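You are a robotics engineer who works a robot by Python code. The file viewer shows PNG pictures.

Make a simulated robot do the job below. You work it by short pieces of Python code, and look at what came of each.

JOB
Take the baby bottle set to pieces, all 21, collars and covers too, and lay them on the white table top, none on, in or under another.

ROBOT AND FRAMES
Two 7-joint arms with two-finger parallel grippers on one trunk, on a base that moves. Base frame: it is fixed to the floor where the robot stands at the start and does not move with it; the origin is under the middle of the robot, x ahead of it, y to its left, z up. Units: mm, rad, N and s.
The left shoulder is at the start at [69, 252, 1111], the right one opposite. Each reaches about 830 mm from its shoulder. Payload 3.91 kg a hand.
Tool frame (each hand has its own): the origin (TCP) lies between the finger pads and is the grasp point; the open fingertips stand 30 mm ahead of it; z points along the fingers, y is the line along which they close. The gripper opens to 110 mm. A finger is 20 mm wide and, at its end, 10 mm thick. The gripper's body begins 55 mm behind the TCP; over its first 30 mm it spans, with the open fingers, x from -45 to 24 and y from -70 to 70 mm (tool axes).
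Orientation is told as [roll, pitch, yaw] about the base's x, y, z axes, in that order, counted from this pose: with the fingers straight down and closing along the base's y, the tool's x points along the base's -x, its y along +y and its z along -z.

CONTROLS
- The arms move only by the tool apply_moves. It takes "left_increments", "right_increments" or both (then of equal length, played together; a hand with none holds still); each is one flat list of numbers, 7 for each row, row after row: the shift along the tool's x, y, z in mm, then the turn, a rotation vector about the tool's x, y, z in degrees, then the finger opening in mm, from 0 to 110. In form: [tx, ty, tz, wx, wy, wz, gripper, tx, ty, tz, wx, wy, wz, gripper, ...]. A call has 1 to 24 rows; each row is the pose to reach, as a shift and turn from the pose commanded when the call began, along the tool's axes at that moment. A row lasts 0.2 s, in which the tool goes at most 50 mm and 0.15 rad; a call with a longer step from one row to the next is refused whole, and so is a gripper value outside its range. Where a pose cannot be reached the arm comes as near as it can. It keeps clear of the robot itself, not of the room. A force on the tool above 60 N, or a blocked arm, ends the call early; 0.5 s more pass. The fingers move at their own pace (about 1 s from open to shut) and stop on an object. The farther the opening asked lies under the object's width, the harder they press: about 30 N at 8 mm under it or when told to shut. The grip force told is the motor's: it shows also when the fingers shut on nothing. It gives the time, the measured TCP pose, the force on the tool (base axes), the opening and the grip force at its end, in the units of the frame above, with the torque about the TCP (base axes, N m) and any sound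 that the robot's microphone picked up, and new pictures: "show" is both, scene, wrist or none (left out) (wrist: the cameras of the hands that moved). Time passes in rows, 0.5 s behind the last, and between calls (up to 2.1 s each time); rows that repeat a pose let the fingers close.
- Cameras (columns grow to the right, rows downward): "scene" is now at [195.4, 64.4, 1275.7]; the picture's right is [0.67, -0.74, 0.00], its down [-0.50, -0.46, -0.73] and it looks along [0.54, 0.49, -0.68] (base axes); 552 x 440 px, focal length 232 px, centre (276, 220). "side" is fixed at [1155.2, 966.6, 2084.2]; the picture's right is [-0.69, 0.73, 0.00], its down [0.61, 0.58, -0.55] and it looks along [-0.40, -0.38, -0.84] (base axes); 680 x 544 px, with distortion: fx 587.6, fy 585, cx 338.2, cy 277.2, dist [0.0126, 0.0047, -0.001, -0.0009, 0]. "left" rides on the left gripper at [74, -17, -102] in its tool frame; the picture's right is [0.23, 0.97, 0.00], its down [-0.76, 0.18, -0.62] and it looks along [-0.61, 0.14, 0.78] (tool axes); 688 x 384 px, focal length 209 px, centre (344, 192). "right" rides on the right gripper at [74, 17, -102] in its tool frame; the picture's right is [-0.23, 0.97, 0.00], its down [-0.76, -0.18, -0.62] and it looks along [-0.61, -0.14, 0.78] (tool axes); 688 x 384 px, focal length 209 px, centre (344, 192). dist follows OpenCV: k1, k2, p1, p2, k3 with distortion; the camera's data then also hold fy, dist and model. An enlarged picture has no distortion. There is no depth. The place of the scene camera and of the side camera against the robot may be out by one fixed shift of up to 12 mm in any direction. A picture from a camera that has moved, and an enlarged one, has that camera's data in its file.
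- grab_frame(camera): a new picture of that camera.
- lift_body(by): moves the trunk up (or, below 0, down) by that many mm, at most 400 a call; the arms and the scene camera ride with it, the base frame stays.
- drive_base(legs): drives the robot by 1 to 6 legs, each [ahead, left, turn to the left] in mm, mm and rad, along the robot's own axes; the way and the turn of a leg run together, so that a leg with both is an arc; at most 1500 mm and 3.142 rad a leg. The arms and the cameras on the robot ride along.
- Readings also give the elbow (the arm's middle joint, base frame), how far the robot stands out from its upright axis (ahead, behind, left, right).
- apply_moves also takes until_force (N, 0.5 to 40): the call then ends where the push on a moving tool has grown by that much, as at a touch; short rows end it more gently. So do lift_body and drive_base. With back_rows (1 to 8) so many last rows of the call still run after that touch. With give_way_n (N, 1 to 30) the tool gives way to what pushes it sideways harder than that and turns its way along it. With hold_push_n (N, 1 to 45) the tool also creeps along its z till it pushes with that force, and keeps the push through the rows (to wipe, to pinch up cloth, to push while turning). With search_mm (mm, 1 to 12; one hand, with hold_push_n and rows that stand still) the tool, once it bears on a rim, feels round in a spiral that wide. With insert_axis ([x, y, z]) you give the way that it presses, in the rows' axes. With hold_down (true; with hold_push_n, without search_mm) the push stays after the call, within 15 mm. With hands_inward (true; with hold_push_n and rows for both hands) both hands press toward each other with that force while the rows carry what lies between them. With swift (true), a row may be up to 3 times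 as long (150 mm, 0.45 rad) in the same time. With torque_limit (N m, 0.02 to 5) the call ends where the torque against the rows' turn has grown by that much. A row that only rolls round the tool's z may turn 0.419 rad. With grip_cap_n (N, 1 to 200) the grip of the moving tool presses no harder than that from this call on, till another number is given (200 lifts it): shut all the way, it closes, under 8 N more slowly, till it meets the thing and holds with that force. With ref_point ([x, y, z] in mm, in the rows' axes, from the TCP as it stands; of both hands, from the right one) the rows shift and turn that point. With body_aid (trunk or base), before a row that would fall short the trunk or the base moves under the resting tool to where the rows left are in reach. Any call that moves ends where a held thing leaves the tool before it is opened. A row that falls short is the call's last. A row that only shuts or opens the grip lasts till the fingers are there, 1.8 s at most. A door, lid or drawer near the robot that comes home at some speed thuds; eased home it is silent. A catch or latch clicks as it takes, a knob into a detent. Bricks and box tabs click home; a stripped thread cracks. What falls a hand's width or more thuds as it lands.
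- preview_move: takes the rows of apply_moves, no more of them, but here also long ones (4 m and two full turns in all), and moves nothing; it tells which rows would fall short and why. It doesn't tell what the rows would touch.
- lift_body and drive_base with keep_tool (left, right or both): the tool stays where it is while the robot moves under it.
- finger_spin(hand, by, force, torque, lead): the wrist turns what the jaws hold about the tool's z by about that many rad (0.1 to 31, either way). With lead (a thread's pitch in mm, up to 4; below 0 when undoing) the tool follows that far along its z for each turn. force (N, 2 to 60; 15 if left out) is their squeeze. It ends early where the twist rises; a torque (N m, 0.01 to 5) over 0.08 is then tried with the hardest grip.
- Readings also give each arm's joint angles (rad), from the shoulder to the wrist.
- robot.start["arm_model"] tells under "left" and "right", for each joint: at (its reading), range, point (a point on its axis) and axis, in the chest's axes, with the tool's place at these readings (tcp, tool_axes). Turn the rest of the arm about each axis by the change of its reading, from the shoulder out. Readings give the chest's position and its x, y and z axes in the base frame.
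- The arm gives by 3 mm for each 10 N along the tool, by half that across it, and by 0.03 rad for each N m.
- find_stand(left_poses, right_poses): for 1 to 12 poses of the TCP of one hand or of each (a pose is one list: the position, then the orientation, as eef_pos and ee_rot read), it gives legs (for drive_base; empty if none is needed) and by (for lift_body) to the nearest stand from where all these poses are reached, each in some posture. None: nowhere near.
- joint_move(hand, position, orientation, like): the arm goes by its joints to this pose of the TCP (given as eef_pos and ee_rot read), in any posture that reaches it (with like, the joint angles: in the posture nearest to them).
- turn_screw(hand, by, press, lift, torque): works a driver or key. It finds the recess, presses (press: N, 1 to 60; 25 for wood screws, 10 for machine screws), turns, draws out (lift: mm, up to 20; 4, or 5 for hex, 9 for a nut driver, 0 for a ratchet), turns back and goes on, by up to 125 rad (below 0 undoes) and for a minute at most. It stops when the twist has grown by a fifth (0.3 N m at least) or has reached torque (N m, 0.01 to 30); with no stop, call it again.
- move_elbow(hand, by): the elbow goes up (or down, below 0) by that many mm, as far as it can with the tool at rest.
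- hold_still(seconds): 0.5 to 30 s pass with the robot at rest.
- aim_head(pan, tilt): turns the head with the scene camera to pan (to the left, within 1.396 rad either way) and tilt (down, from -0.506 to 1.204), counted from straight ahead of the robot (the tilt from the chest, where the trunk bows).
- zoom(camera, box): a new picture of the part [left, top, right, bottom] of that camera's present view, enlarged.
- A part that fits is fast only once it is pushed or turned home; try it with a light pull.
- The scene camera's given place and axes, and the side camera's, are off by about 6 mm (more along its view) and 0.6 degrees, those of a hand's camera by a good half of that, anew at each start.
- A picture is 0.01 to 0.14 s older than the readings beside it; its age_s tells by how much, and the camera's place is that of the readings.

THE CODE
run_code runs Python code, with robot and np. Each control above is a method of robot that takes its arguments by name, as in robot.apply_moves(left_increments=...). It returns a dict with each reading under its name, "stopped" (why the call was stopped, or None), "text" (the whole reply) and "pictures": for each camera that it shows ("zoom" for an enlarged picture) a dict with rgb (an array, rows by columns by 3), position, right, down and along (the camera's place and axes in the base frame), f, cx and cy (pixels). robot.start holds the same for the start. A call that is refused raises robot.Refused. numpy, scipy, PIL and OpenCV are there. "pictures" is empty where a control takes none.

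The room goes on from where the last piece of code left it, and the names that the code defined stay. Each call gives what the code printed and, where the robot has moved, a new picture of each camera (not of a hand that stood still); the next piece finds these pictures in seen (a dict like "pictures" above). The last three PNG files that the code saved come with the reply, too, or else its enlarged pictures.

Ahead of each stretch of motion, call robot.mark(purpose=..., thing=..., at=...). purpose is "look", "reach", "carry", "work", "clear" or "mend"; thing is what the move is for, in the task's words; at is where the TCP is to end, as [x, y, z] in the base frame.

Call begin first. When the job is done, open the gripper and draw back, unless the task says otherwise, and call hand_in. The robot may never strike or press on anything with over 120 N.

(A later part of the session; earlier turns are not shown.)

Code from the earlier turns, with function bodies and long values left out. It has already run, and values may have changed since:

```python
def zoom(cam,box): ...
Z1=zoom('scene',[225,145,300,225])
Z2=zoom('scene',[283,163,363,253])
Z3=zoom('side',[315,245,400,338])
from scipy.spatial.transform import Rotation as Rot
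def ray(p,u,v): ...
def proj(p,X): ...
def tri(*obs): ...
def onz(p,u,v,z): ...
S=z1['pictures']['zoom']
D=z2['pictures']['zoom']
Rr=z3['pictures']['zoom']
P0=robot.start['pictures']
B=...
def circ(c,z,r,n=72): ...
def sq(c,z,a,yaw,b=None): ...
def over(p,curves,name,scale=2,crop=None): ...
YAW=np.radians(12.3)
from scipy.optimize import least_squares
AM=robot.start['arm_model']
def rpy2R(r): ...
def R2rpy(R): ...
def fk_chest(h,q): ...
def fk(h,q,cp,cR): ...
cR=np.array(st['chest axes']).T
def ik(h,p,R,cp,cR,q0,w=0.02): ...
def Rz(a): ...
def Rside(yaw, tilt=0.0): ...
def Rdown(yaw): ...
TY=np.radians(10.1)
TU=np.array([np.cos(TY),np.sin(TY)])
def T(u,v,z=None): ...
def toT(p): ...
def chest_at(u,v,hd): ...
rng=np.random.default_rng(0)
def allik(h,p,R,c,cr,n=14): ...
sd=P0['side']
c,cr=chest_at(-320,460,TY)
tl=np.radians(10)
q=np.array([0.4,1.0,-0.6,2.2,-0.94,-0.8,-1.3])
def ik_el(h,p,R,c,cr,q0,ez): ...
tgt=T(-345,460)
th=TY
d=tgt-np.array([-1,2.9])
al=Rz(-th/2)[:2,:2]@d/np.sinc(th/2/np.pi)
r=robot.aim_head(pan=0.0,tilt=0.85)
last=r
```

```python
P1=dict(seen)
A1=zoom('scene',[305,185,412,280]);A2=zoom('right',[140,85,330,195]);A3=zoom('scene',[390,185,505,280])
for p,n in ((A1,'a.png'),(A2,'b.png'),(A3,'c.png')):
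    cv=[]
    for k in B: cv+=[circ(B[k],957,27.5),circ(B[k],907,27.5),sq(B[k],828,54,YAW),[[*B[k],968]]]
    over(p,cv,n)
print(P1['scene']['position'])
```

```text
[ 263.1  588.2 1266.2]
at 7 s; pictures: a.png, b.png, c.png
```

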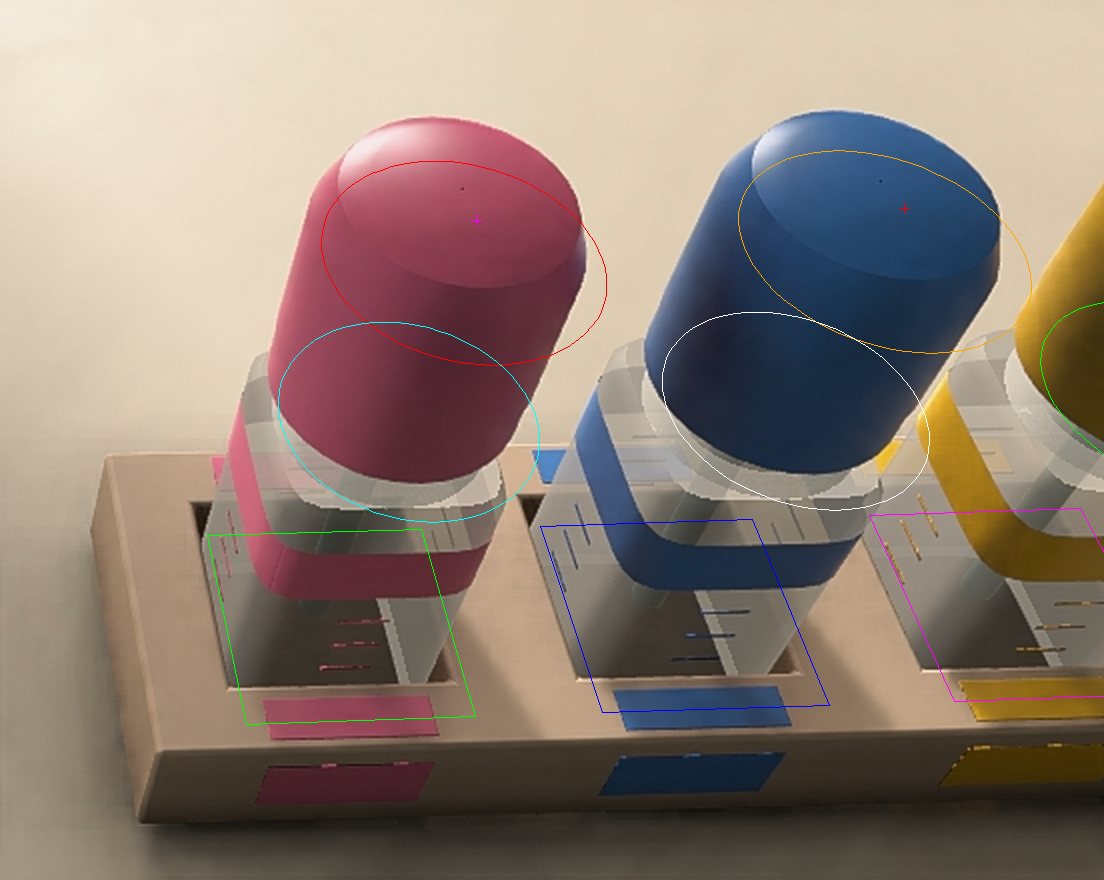

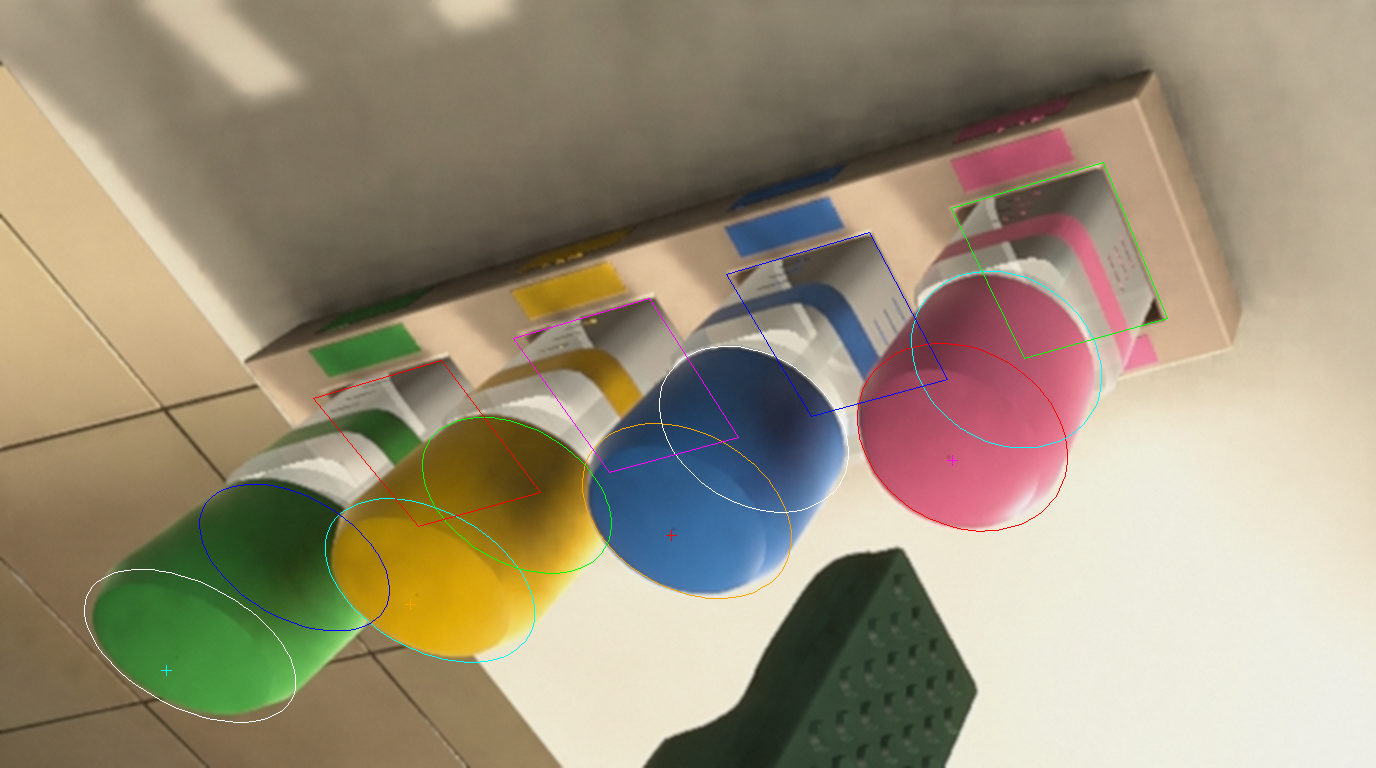

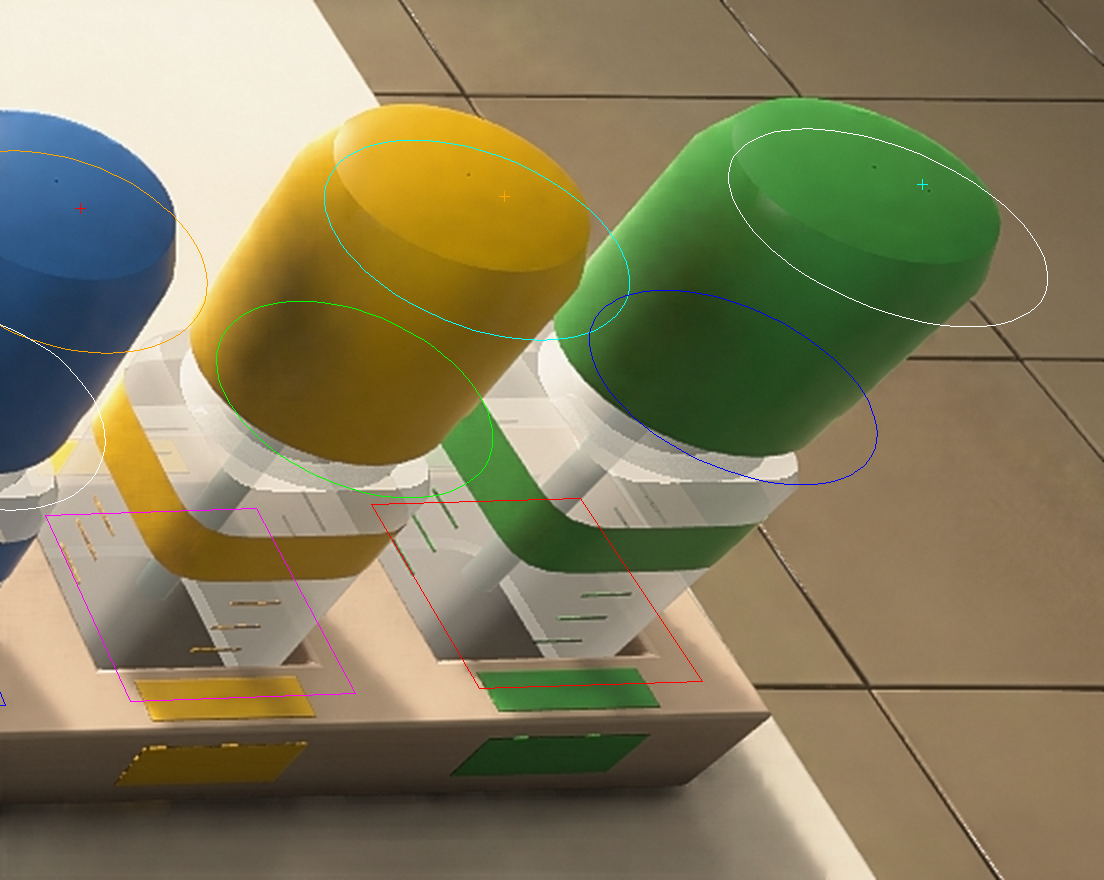

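```python
def chest(r): return np.array(r['chest position']),np.array(r['chest axes']).T
c,cr=chest(last)
RU=np.array([np.cos(YAW),np.sin(YAW),0]);RV=np.array([-RU[1],RU[0],0]);UP=np.array([0,0,1.])
Rh=Rside(YAW,tl)
pre=np.r_[B['pink'],890]-105*RU
q0=np.array(last['right_joint angles'])
for ez in (830,880,930):
    q1,e=ik_el('right',pre,Rh,c,cr,np.array([1.,.5,-1.4,2.3,-.9,-1.4,-1.7]),ez);print(ez,q1,e)
q1,e=ik_el('right',pre,Rh,c,cr,np.array([1.,.5,-1.4,2.3,-.9,-1.4,-1.7]),880)
for s in np.linspace(0,1,13):
    p,R,pts=fk('right',q0+s*(q1-q0),c,cr);tip=p+30*R[:,2]
    print(round(s,2),'tip',toT(tip),tip[2].round(),'z',R[:,2],'wrist',toT(pts[5]),pts[5][2].round(),'elbow',toT(pts[3]),pts[3][2].round())
print(toT(B['pink']))
```

```text
830 [ 0.64  0.62 -1.06  2.5  -0.84 -1.36 -2.02] 1.345720144173112e-07
880 [ 1.03  0.72 -1.45  2.5  -0.78 -1.61 -1.79] 5.0129618036854844e-08
930 [ 1.37  0.71 -1.78  2.5  -0.69 -1.79 -1.58] 9.680085421408875e-13
0.0 tip [ 89.01 479.13] 1182.0 z [ 0.  0. -1.] wrist [ 88.71 478.9 ] 1402.0 elbow [ 16.44 206.34] 1276.0
0.08 tip [ 91.18 525.52] 1135.0 z [-0.13  0.24 -0.96] wrist [110.85 467.43] 1346.0 elbow [ 34.61 189.07] 1237.0
0.17 tip [ 85.27 567.46] 1104.0 z [-0.26  0.47 -0.84] wrist [124.24 455.57] 1289.0 elbow [ 46.7  171.87] 1196.0
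0.25 tip [ 77.25 600.99] 1088.0 z [-0.36  0.66 -0.66] wrist [128.7  443.33] 1232.0 elbow [ 52.45 154.77] 1153.0
0.33 tip [ 72.48 622.93] 1082.0 z [-0.39  0.82 -0.43] wrist [124.32 430.73] 1176.0 elbow [ 51.8  137.82] 1111.0
0.42 tip [ 74.64 631.03] 1083.0 z [-0.33  0.93 -0.18] wrist [111.48 417.77] 1123.0 elbow [ 44.87 121.07] 1069.0
0.5 tip [ 84.85 624.12] 1084.0 z [-0.2   0.98  0.05] wrist [ 90.83 404.46] 1073.0 elbow [ 31.94 104.56] 1030.0
0.58 tip [101.36 602.13] 1078.0 z [0.   0.98 0.22] wrist [ 63.31 390.83] 1030.0 elbow [13.46 88.34] 994.0
0.67 tip [119.74 566.04] 1060.0 z [0.25 0.92 0.31] wrist [ 30.08 376.89] 993.0 elbow [-9.94 72.45] 961.0
0.75 tip [133.68 517.69] 1029.0 z [0.51 0.81 0.3 ] wrist [ -7.52 362.66] 963.0 elbow [-37.53  56.93] 933.0
0.83 tip [136.25 459.66] 986.0 z [0.74 0.65 0.2 ] wrist [-47.96 348.19] 941.0 elbow [-68.44  41.82] 910.0
0.92 tip [121.42 394.99] 936.0 z [0.9  0.44 0.03] wrist [-89.65 333.5 ] 928.0 elbow [-101.75   27.16] 892.0
1.0 tip [ 85.55 326.99] 885.0 z [ 0.96  0.21 -0.17] wrist [-130.94  318.63] 923.0 elbow [-136.47   13.  ] 880.0
[160.95 329.89]
at 7 s; pictures: none, as the robot has not moved
```

```python
from scipy.spatial.transform import Slerp
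def pose(h,r=None):
    r=r or last
    return np.array(r[h+'_eef_pos'],float),rpy2R(r[h+'_ee_rot'])
GRIP={'left':110.,'right':110.}
def plan(h,wps,n=None,start=None):
    """wps: dicts p,R,g,v(mm per row),r(corner radius). returns list of (p,R,g)"""
    p0,Rr0=start or pose(h)
    P=[p0];Rs=[Rr0];G=[GRIP[h]];V=[];C=[0];W=[]
    for w in wps:
        P.append(np.array(w.get('p',P[-1]),float));Rs.append(w.get('R',Rs[-1]));G.append(w.get('g',G[-1]));V.append(w.get('v',44));C.append(w.get('r',25));W.append(w.get('w',0.135))
    m=len(wps);L=[np.linalg.norm(P[i+1]-P[i]) for i in range(m)]
    sl=Slerp(np.arange(m+1),Rot.from_matrix(np.array(Rs)))
    ss=np.linspace(0,m,m*200+1);pts=[]
    for s in ss:
        i=min(int(s),m-1);p=P[i]+(s-i)*(P[i+1]-P[i]);k=int(round(s))
        if 0<k<m and L[k-1]>1e-3 and L[k]>1e-3:
            rad=min(C[k],L[k-1]/2,L[k]/2);a=rad/L[k-1];b=rad/L[k]
            if rad>0 and k-a<=s<=k+b:
                t=0.5*(s-(k-a))/a if s<k else 0.5+0.5*(s-k)/b
                A=P[k]+(P[k-1]-P[k])*a;Bq=P[k]+(P[k+1]-P[k])*b
                p=(1-t)**2*A+2*t*(1-t)*P[k]+t*t*Bq
        pts.append(p)
    pts=np.array(pts);rots=sl(ss);seg=np.minimum(ss[:-1].astype(int),m-1)
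    dp=np.linalg.norm(np.diff(pts,axis=0),axis=1);da=(rots[:-1].inv()*rots[1:]).magnitude()
    cost=np.r_[0,np.cumsum(np.maximum(np.maximum(dp/np.array(V)[seg],da/np.array(W)[seg]),1e-6))]
    N=max(int(np.ceil(cost[-1])),1)
    if n: N=max(N,n)
    sv=np.interp(np.linspace(0,cost[-1],N+1)[1:],cost,ss)
    return [(np.array([np.interp(s,ss,pts[:,j]) for j in range(3)]),sl(min(s,m)).as_matrix(),float(np.interp(s,np.arange(m+1),G))) for s in sv]
def inc(h,rows):
    p0,Rr0=pose(h);out=[]
    for p,R,g in rows: out+=[*(Rr0.T@(p-p0)),*np.degrees(Rot.from_matrix(Rr0.T@R).as_rotvec()),g]
    return [round(float(x),3) for x in out]
def brief(r,hs=('left','right')):
    if r.get('stopped'): print('STOPPED:',r['stopped'])
    for h in hs:
        p=np.array(r[h+'_eef_pos']);e=r[h+'_elbow']
        print(f"t={r['time']} {h}",p,'T',toT(p).round(1),'rot',np.round(r[h+'_ee_rot'],3).tolist(),'F',r[h+'_force'],'M',r[h+'_moment'],'gap',r[h+'_finger_gap'],r[h+'_gripper_force'],'q',np.array(r[h+'_joint angles']),'el',toT(e).round(),e[2])
    known=('time','left_','right_','trunk travel','robot x','stands out','chest ','head pan')
    for l in r['text'].split('\n'):
        if not l.startswith(known): print('  >',l)
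def run(left=None,right=None,show='none',quiet=False,**kw):
    global last
    d={k:v for k,v in (('left',left),('right',right)) if v}
    N=max(len(v) for v in d.values())
    for k in d: d[k]=list(d[k])+[d[k][-1]]*(N-len(d[k]))
    assert N<=24,N
    last=robot.apply_moves(**{k+'_increments':inc(k,v) for k,v in d.items()},show=show,**kw)
    for k in d: GRIP[k]=d[k][-1][2]
    if not quiet: brief(last,tuple(d))
    return last
def prev(**d):
    print(robot.preview_move(**{k+'_increments':inc(k,v) for k,v in d.items()})['text'])
def hand_pts(p,R,g=110):
    loc=[[x,s*(g/2+t),z] for s in (-1,1) for x in (-12,12) for t in (0,13) for z in (30,0,-30)]+[[x,y,z] for x in (-45,24) for y in (-70,0,70) for z in (-55,-85,-120)]+[[94,0,-102],[74,30,-85],[74,-30,-85]]
    return p+np.array(loc)@R.T
def clr(pts,cyl):
    out=1e9
    for cxy,rad,top in cyl:
        dr=np.linalg.norm(pts[:,:2]-cxy,axis=1)-rad;dz=pts[:,2]-top
        out=min(out,np.min(np.where((dr>0)&(dz>0),np.hypot(dr,dz),np.maximum(dr,dz))))
    return out
cyl=[(B[k],32,968) for k in B]
for (u,v,z,yw) in [(60,420,950,30),(50,400,930,25),(60,440,950,40)]:
    E=T(u,v,z);RE=Rside(YAW+np.radians(yw),tl)
    q1,e=ik_el('right',E,RE,c,cr,np.array([1.,.5,-1.4,2.3,-.9,-1.4,-1.7]),880)
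    print((u,v,z,yw),q1,round(e,1),[int(clr(hand_pts(*fk('right',q0+s*(q1-q0),c,cr)[:2]),cyl)) for s in np.linspace(0,1,16)])
```

```text
(60, 420, 950, 30) [ 1.06  0.67 -1.24  2.51 -0.44 -1.08 -2.04] 7.4 [224, 192, 186, 195, 185, 166, 154, 151, 154, 148, 125, 86, 58, 52, 50, 30]
(50, 400, 930, 25) [ 1.04  0.71 -1.35  2.51 -0.65 -1.17 -1.92] 7.5 [224, 189, 178, 184, 171, 149, 135, 133, 140, 129, 99, 65, 54, 52, 42, 22]
(60, 440, 950, 40) [ 1.05  0.67 -1.13  2.51 -0.15 -0.95 -2.23] 0.3 [224, 195, 192, 202, 194, 177, 165, 161, 161, 158, 138, 99, 64, 52, 50, 49]
at 7 s; pictures: none, as the robot has not moved
```

```python
ZH=857
grasp=np.r_[B['pink'],ZH]-5*RU
pre=grasp-68*RU+UP*12
for (u,v,z,yw) in [(85,440,920,30),(80,430,900,25),(90,460,930,35)]:
    E=T(u,v,z);RE=Rside(YAW+np.radians(yw),tl)
    q1,e=ik_el('right',E,RE,c,cr,np.array([1.,.5,-1.4,2.3,-.9,-1.4,-1.7]),880)
    print((u,v,z,yw),q1,round(e,1),[int(clr(hand_pts(*fk('right',q0+s*(q1-q0),c,cr)[:2]),cyl)) for s in np.linspace(0,1,16)])
    rows=plan('right',[dict(p=T(72,375,885),R=Rside(YAW+.15,tl),g=80),dict(p=pre,R=Rh,g=72)],start=(E,RE))
    qq=q1
    for p,R,g in rows:
        qq,e=ik_el('right',p,R,c,cr,qq,880);print('    ',toT(p),p[2].round(),int(clr(hand_pts(p,R,g),cyl)),qq,round(e,1))
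```

```text
(85, 440, 920, 30) [ 1.12  0.62 -1.28  2.41 -0.39 -1.08 -2.03] 0.0 [224, 194, 188, 198, 189, 170, 158, 154, 156, 150, 126, 84, 51, 48, 44, 33]
     [ 80.35 416.75] 907.0 18 [ 1.11  0.64 -1.35  2.42 -0.52 -1.22 -1.93] 0.0
     [ 75.76 393.5 ] 895.0 10 [ 1.11  0.65 -1.42  2.43 -0.63 -1.37 -1.85] 0.0
     [ 75.96 366.61] 883.0 14 [ 1.1   0.66 -1.46  2.41 -0.7  -1.49 -1.78] 0.0
     [ 88.   327.09] 869.0 21 [ 1.03  0.72 -1.39  2.38 -0.74 -1.5  -1.74] 0.0
(80, 430, 900, 25) [ 1.12  0.62 -1.38  2.39 -0.52 -1.18 -1.92] 0.0 [224, 192, 184, 192, 181, 161, 148, 145, 149, 140, 110, 71, 50, 51, 47, 26]
     [ 76.87 408.5 ] 894.0 13 [ 1.12  0.64 -1.42  2.41 -0.6  -1.3  -1.86] 0.0
     [ 74.43 387.09] 888.0 11 [ 1.11  0.65 -1.46  2.42 -0.67 -1.42 -1.81] 0.0
     [ 77.29 360.16] 880.0 15 [ 1.09  0.67 -1.45  2.41 -0.71 -1.49 -1.77] 0.0
     [ 88.   327.09] 869.0 21 [ 1.03  0.72 -1.39  2.38 -0.74 -1.5  -1.74] 0.0
(90, 460, 930, 35) [ 1.14  0.58 -1.24  2.38 -0.27 -1.01 -2.11] 0.0 [224, 195, 192, 203, 195, 178, 167, 163, 164, 162, 142, 100, 62, 47, 51, 46]
     [ 85.14 437.07] 918.0 35 [ 1.12  0.61 -1.3   2.41 -0.42 -1.13 -2.  ] 0.0
     [ 80.29 414.13] 906.0 18 [ 1.12  0.63 -1.37  2.42 -0.54 -1.26 -1.91] 0.0
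     [ 75.63 391.18] 894.0 10 [ 1.11  0.64 -1.44  2.42 -0.64 -1.39 -1.84] 0.0
     [ 76.49 363.84] 882.0 14 [ 1.09  0.67 -1.46  2.41 -0.71 -1.49 -1.78] 0.0
     [ 88.   327.09] 869.0 21 [ 1.03  0.72 -1.39  2.38 -0.74 -1.5  -1.74] 0.0
at 7 s; pictures: none, as the robot has not moved
```

```python
E=T(82,440,920);RE=Rside(YAW+np.radians(30),tl)
q1,e=ik_el('right',E,RE,c,cr,np.array([1.,.5,-1.4,2.3,-.9,-1.4,-1.7]),880)
def mark(pu,th,p): robot.mark(purpose=pu,thing=th,at=[round(float(x),1) for x in p])
mark('reach','pink bottle',grasp)
last=robot.joint_move(hand='right',position=[float(x) for x in E],orientation=[float(x) for x in R2rpy(RE)],like=[float(x) for x in q1])
brief(last,('right',))
if not last['stopped']:
    rows=plan('right',[dict(p=T(66,380,888),R=Rside(YAW+.17,tl),g=74,v=35),dict(p=pre,R=Rh,g=72,v=30)])
    prev(right=rows)
    run(right=rows)
```

```text
t=12.3 right [475.3 601.6 921. ] T [ 82.6 438.9] rot [-0.015, 1.396, -2.413] F [-0.5, -0.7, 0.1] M [0.02, 0.0, -0.01] gap 110.0 0.0 q [ 1.47  0.65 -1.64  2.42 -0.43 -1.21 -1.72] el [-44.  31.] 947.8
every row is in reach
t=14.0 right [499.5 492.7 868.2] T [ 87.3 327.5] rot [0.021, 1.398, -2.913] F [-0.6, -0.1, 0.0] M [0.02, -0.01, 0.0] gap 72.8 0.1 q [ 1.24  0.72 -1.62  2.38 -0.69 -1.63 -1.61] el [-95.  15.] 910.7
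  > right joints allow a turn about the tool's z of: [5.585, -2.094]
at 14 s; pictures: scene, right, side
```

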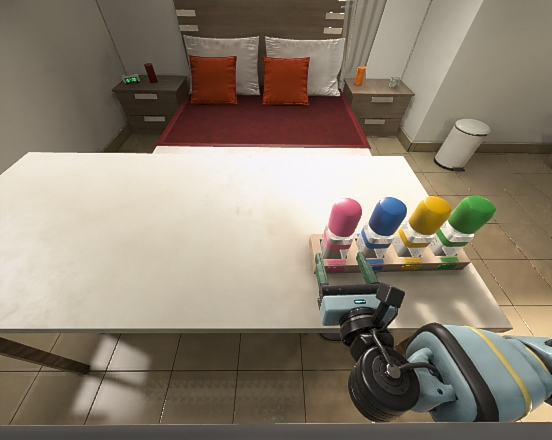

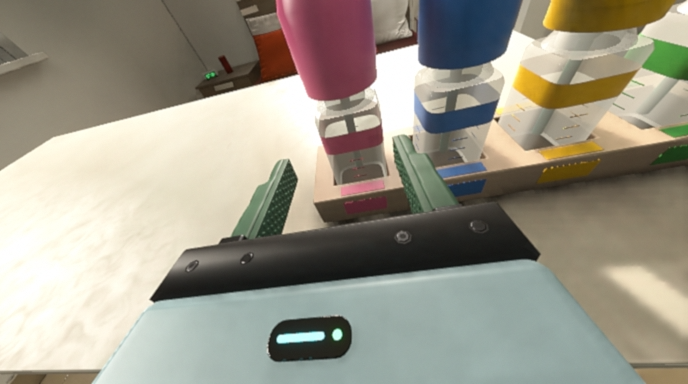

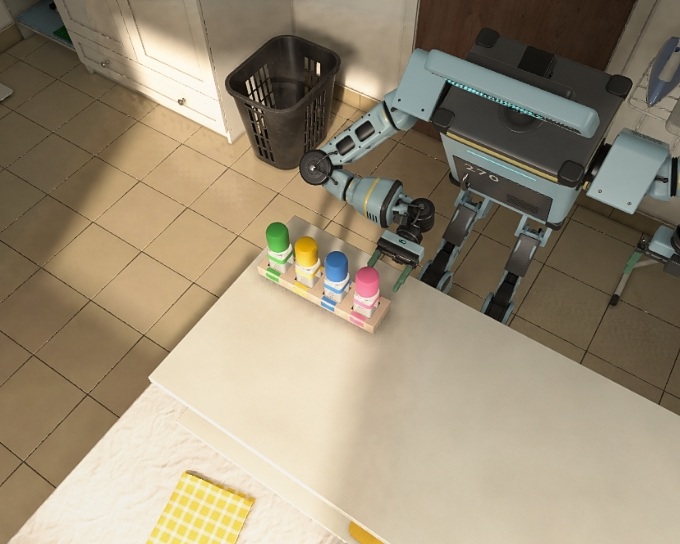

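```python
P2=dict(seen)
H1=zoom('right',[250,0,560,240]);H2=zoom('scene',[300,230,440,400])
cv=[]
for k in B: cv+=[circ(B[k],907,27.5),sq(B[k],828,54,YAW),sq(B[k],875,50,YAW)]
over(H1,cv,'a.png')
p,R=pose('right')
def fingers(p,R,g): return [p+np.array([[-10,s*g/2,-40],[-10,s*g/2,30],[10,s*g/2,30],[10,s*g/2,-40]])@R.T for s in (-1,1)]
over(H2,fingers(p,R,72.8)+[[p+R@np.array([74,17,-102])]],'b.png')
over(P2['right'],fingers(p,R,72.8),'c.png')
```

```text
at 14 s; pictures: a.png, b.png, c.png
```

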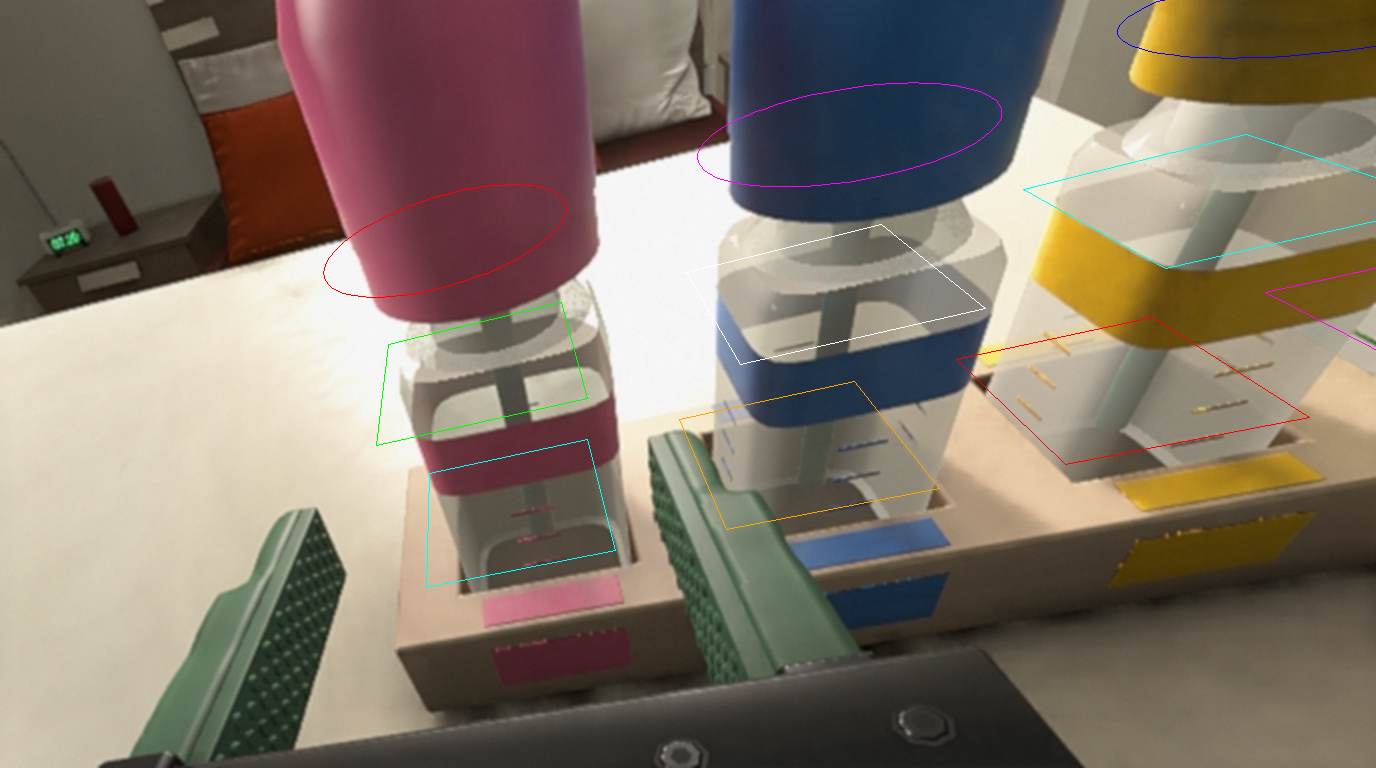

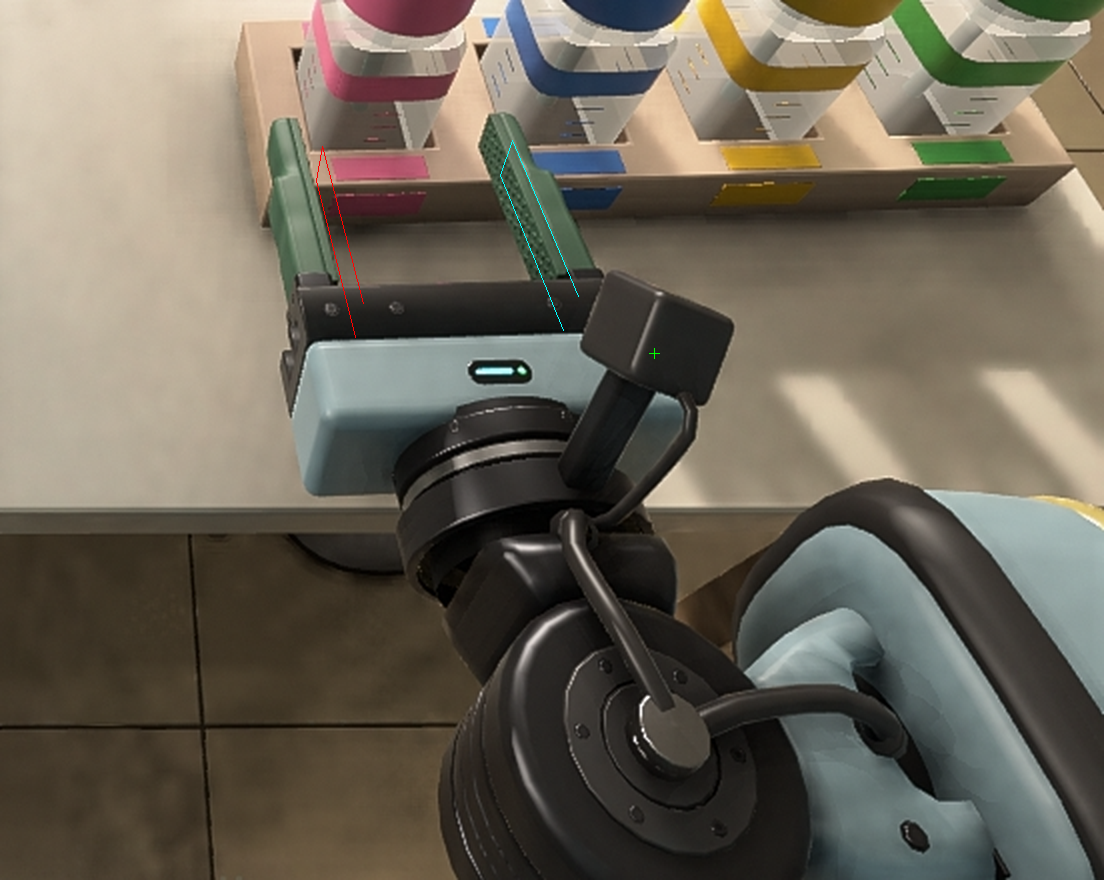

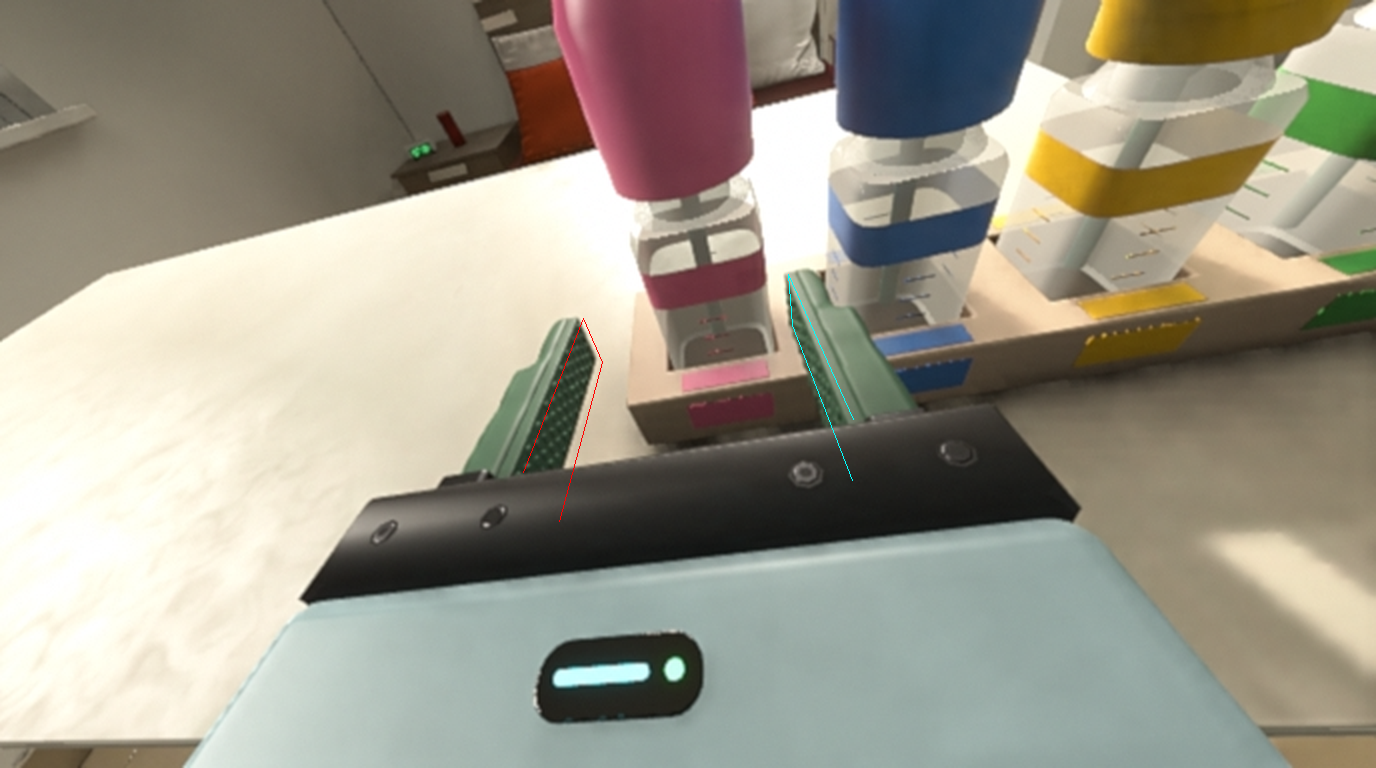

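```python
def camkind(p,k): p['kind']=k;return p
for p in (S,Z1,Z2,A1,A3,H2,P0['scene'],P1['scene']): camkind(p,'scene')
for p in (D,Z3,P0['side']): camkind(p,'side')
for p in (Rr,A2,H1,P2['right']): camkind(p,'right')
CAL={k:np.zeros(6) for k in ('scene','side','right','left')};SH=np.zeros(3)
def fix(p,kind=None,cal=None,sh=None):
    kind=kind or p['kind'];cal=(cal or CAL)[kind];sh=SH if sh is None else sh
    M=np.stack([p['right'],p['down'],p['along']],1);M2=M@Rot.from_rotvec(cal[3:]).as_matrix()
    o=dict(p);o['position']=np.array(p['position'])+M@cal[:3]+(sh if kind in('scene','side') else 0)
    o['right'],o['down'],o['along']=M2.T;return o
# rack-frame features: a=depth (away +), b=left +
def feat(nm,m):
    cx,cy,yw,tz,hh,Lr,Wr,pt,so,ct=m[:10]
    def w(a,b,z): return np.array([cx+a*np.cos(yw)-b*np.sin(yw),cy+a*np.sin(yw)+b*np.cos(yw),z])
    t=nm.split('_');sa={'n':-1,'f':1};sb={'l':1,'r':-1};ix={'p':1.5,'b':.5,'y':-.5,'g':-1.5}
    if t[0]=='r': return w(sa[t[1][0]]*Wr/2,sb[t[1][1]]*Lr/2,tz+(hh if t[1][2]=='t' else 0))
    if t[0]=='s': return w(sa[t[2][0]]*so/2,ix[t[1]]*pt+sb[t[2][1]]*so/2,tz+hh)
    if t[0]=='d': return w(0,ix[t[1]]*pt,ct)
OBS=[]
def add(p,sc,**kw):
    for k,v in kw.items(): OBS.append((p,k,np.array(v)/sc))
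add(H1,2,r_nlt=(397,650),r_nlb=(432,713),s_p_nl=(460,594),s_p_nr=(637,561),s_b_nr=(956,503),s_y_nl=(1071,481),s_y_nr=(1311,440),r_flt=(408,468))
add(A2,2,r_nlt=(1137,98),r_nlb=(1152,71),r_flt=(1232,349),r_nrt=(246,361),s_p_nl=(1106,166),s_p_fl=(1167,321),s_p_nr=(951,209))
add(A1,2,r_nlt=(158,750),r_flt=(107,455),r_nlb=(139,824),s_p_nl=(226,688),s_p_nr=(459,684),s_p_fl=(191,501),s_b_nl=(577,679),s_b_nr=(806,675),d_p=(462,188),d_b=(880,181))
add(A3,2,r_nrt=(771,715),r_nrb=(688,784),s_y_nl=(97,670),s_y_nr=(322,664),s_g_nl=(438,661),s_g_nr=(659,656),d_y=(468,174),d_g=(874,167))
add(S,1,r_nlt=(55,227),r_frt=(487,310),r_nlb=(58,256))
add(Z1,1,d_p=(190,75),d_b=(337,118));add(Z2,1,d_y=(179,62),d_g=(341,107))
add(Z3,2,d_p=(797,341),d_b=(431,158),r_nlt=(1067,655),r_flt=(862,960),r_flb=(859,1039),s_p_fr=(599,744),s_p_fl=(823,861),s_p_nl=(955,671),s_b_fr=(263,568),s_b_fl=(482,682),s_b_nl=(613,496))
add(D,1,r_frt=(57,236),d_y=(260,141),d_g=(139,80))
p,R=pose('right');KN=[(H2,p+R@np.array([10,-36.4,30]),np.array([298,118])/2),(H2,p+R@np.array([10,36.4,30]),np.array([490,112])/2),(H2,p+R@np.array([-10,36.4,30]),np.array([478,146])/2),
 (P2['right'],p+R@np.array([10,-36.4,30]),np.array([580,317])/2),(P2['right'],p+R@np.array([-10,-36.4,30]),np.array([596,359])/2),(P2['right'],p+R@np.array([10,36.4,30]),np.array([785,272])/2),(P2['right'],p+R@np.array([-10,36.4,30]),np.array([789,322])/2)]
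ks=['scene','side','right','left']
def res(x):
    cal={k:x[10+6*i:16+6*i] for i,k in enumerate(ks)};sh=x[34:37];out=[]
    for p,k,uv in OBS: out+=list((proj(fix(p,None,cal,sh),feat(k,x))-uv)/(p['f']*0.002))
    for p,X,uv in KN: out+=list((proj(fix(p,None,cal,sh),X)-uv)/(p['f']*0.005))
    for k in ks:
        s=1 if k in('scene','side') else .55
        out+=list(cal[k][:3]/(np.array([3.5,3.5,5])*s))+list(cal[k][3:]/(0.007*s))
    return np.r_[out,sh/5]
x0=np.r_[598,385,YAW,793,35,340,86,84,55,968,np.zeros(27)]
sol=least_squares(res,x0,x_scale=np.r_[1,1,.01,np.ones(7),np.tile([1,1,1,.003,.003,.003],4),1,1,1],loss='soft_l1')
X=sol.x;print(X[:10],np.degrees(X[2]));print(X[10:34].reshape(4,6)*[1,1,1,57,57,57],X[34:]);print(np.abs(sol.fun).max(),np.sqrt(np.mean(sol.fun**2)))
print(np.sqrt(np.diag(np.linalg.inv(sol.jac.T@sol.jac)))[:10])
CAL={k:X[10+6*i:16+6*i] for i,k in enumerate(ks)};SH=X[34:37]
for k in B: print(k,B[k],feat('d_'+k[0],X))
```

```text
[604.32 377.14   0.21 780.57  34.75 347.52  88.62  84.67  55.29 956.04] 11.802899988445757
[[ 1.88  8.19 -0.42 -0.19  1.   -0.13]
 [-0.76  0.31 -0.53 -0.05 -0.36  0.2 ]
 [ 1.92  0.78 -0.5  -0.16 -0.38  0.02]
 [-0.    0.    0.    0.   -0.   -0.  ]] [ 1.36  2.57 -3.95]
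3.9171316428483585 0.7137130642433148
[1.26 0.62 0.   1.52 0.91 1.39 0.79 0.37 0.42 1.33]
pink [571.6 508. ] [578.34 501.46 956.04]
blue [589.3 426. ] [595.66 418.58 956.04]
yellow [607.2 344. ] [612.98 335.7  956.04]
green [625.2 262.2] [630.3  252.81 956.04]
at 14 s; pictures: none, as the robot has not moved
```

```python
for p,k,uv in OBS:
    e=(proj(fix(p),feat(k,X))-uv)/(p['f']*0.002)
    if np.abs(e).max()>1.3: print(p['kind'],round(p['f']),k,e)
for p,Xk,uv in KN: print(p['kind'],(proj(fix(p),Xk)-uv)/(p['f']*0.005))
B2={k:feat('d_'+k[0],X)[:2] for k in B}
cv=[]
for k in B: cv+=[circ(B2[k],897,27.5),sq(B2[k],X[3]+X[4],55.3,X[2]),sq(B2[k],865,51,X[2])]
cv+=[sq(X[:2],X[3],X[6],X[2],X[5]),sq(X[:2],X[3]+X[4],X[6],X[2],X[5])]
over(fix(H1),cv,'a.png');over(fix(Rr),cv,'b.png');over(fix(P1['left'],'left'),cv,'c.png',scale=4,crop=[0,80,200,220])
```

```text
right 334 s_p_nr [3.92 0.55]
right 334 s_b_nr [-1.59  1.09]
right 334 r_flt [ 1.98 -1.26]
right 729 s_p_nl [-1.51 -0.11]
scene [0.88 0.13]
scene [0.38 0.21]
scene [0.45 0.42]
right [ 0.6 -0.9]
right [2.45 0.18]
right [ 0.1 -0.4]
right [0.54 0.04]
at 14 s; pictures: a.png, b.png, c.png
```

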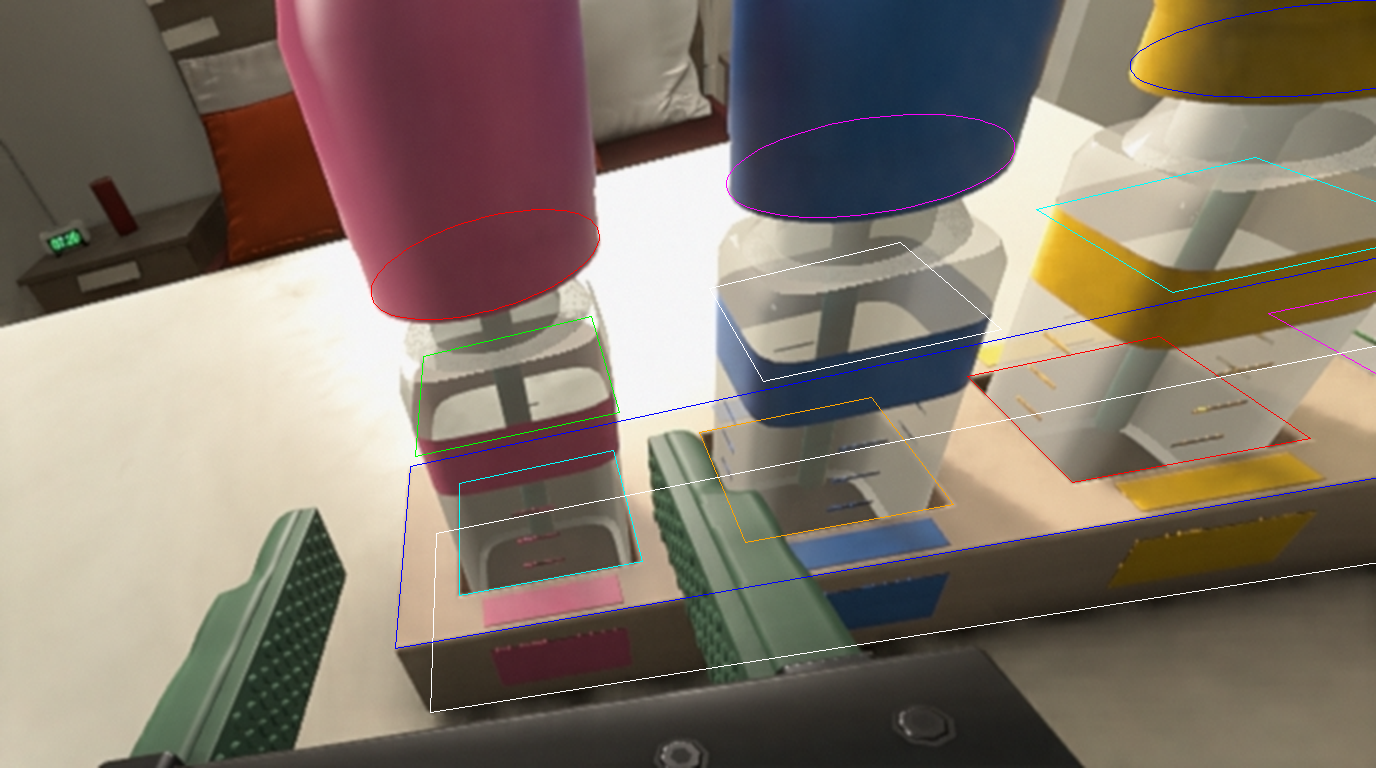

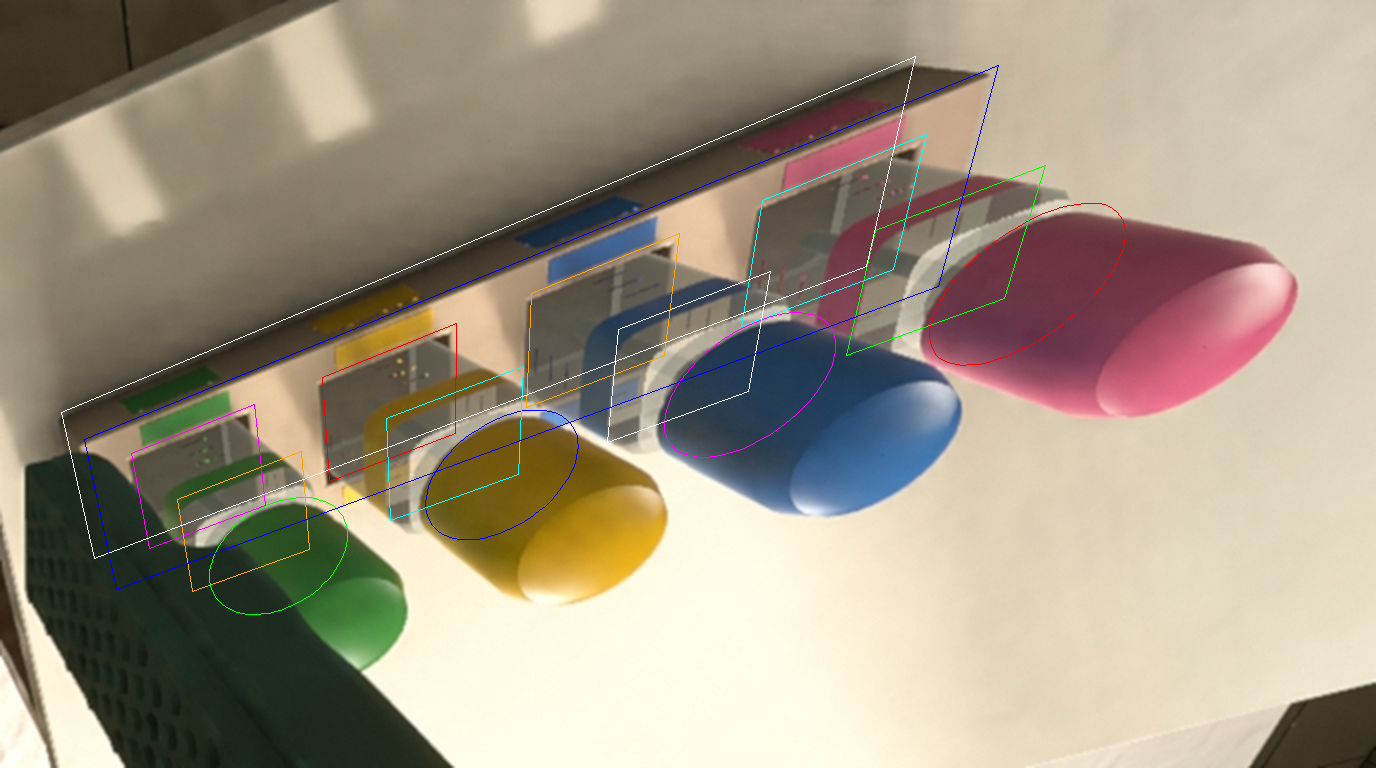

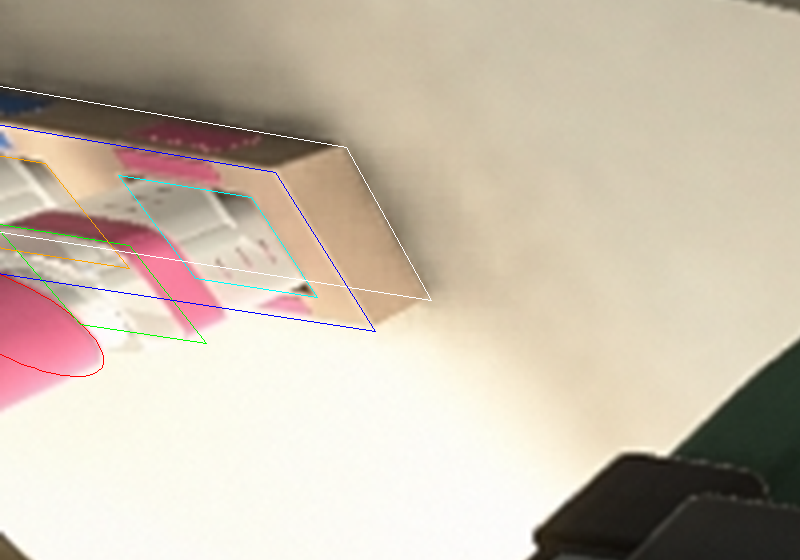

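```python
B=B2;TZ=781.;YAW=float(X[2]);RU=np.array([np.cos(YAW),np.sin(YAW),0]);RV=np.array([-RU[1],RU[0],0]);Rh=Rside(YAW,tl);ZH=846
grasp=np.r_[B['pink'],ZH]-5*RU
mark('reach','pink bottle',grasp)
rows=plan('right',[dict(p=grasp-45*RU+6*UP,R=Rh,v=22),dict(p=grasp,v=20)])
rows+=[(grasp,Rh,72),(grasp,Rh,40)]
run(right=rows)
```

```text
t=15.8 right [573.  501.9 847. ] T [161.3 323.6] rot [0.01, 1.397, -2.923] F [0.1, 0.4, 1.3] M [0.04, 0.02, -0.02] gap 51.3 30.0 q [ 1.33  0.71 -1.57  2.16 -0.58 -1.44 -1.51] el [-75.  13.] 926.9
  > right joints allow a turn about the tool's z of: [5.061, -2.269]
at 16 s; pictures: scene, right, side
```

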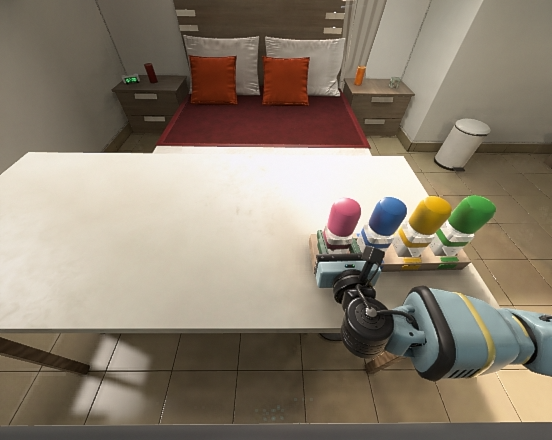

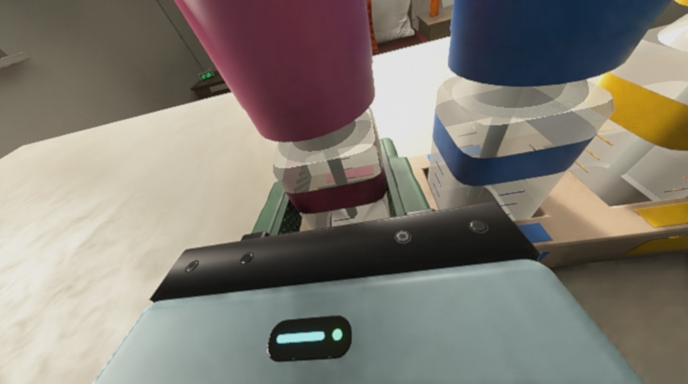

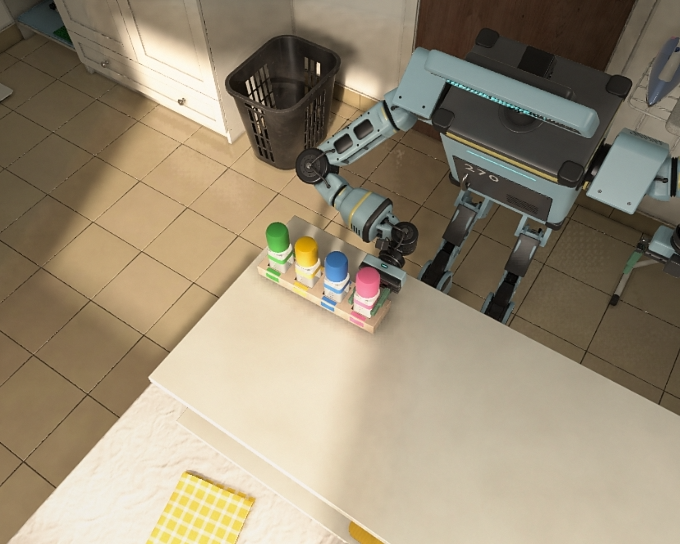

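```python
W={'pink':T(205,590),'blue':T(205,490),'yellow':T(90,565),'green':T(90,465)}
mark('carry','pink bottle',np.r_[W['pink'],842])
p,R=pose('right')
run(right=plan('right',[dict(p=p+UP*48,R=Rh,v=8)]),until_force=4)
```

```text
t=18.1 right [574.5 502.5 895.6] T [162.8 324. ] rot [0.012, 1.398, -2.921] F [0.6, 0.8, -0.2] M [0.0, 0.04, 0.0] gap 51.3 29.9 q [ 1.38  0.73 -1.51  2.27 -0.48 -1.49 -1.6 ] el [-69.   8.] 940.8
  > right joints allow a turn about the tool's z of: [4.712, -2.269]
at 18 s; pictures: scene, right, side
```

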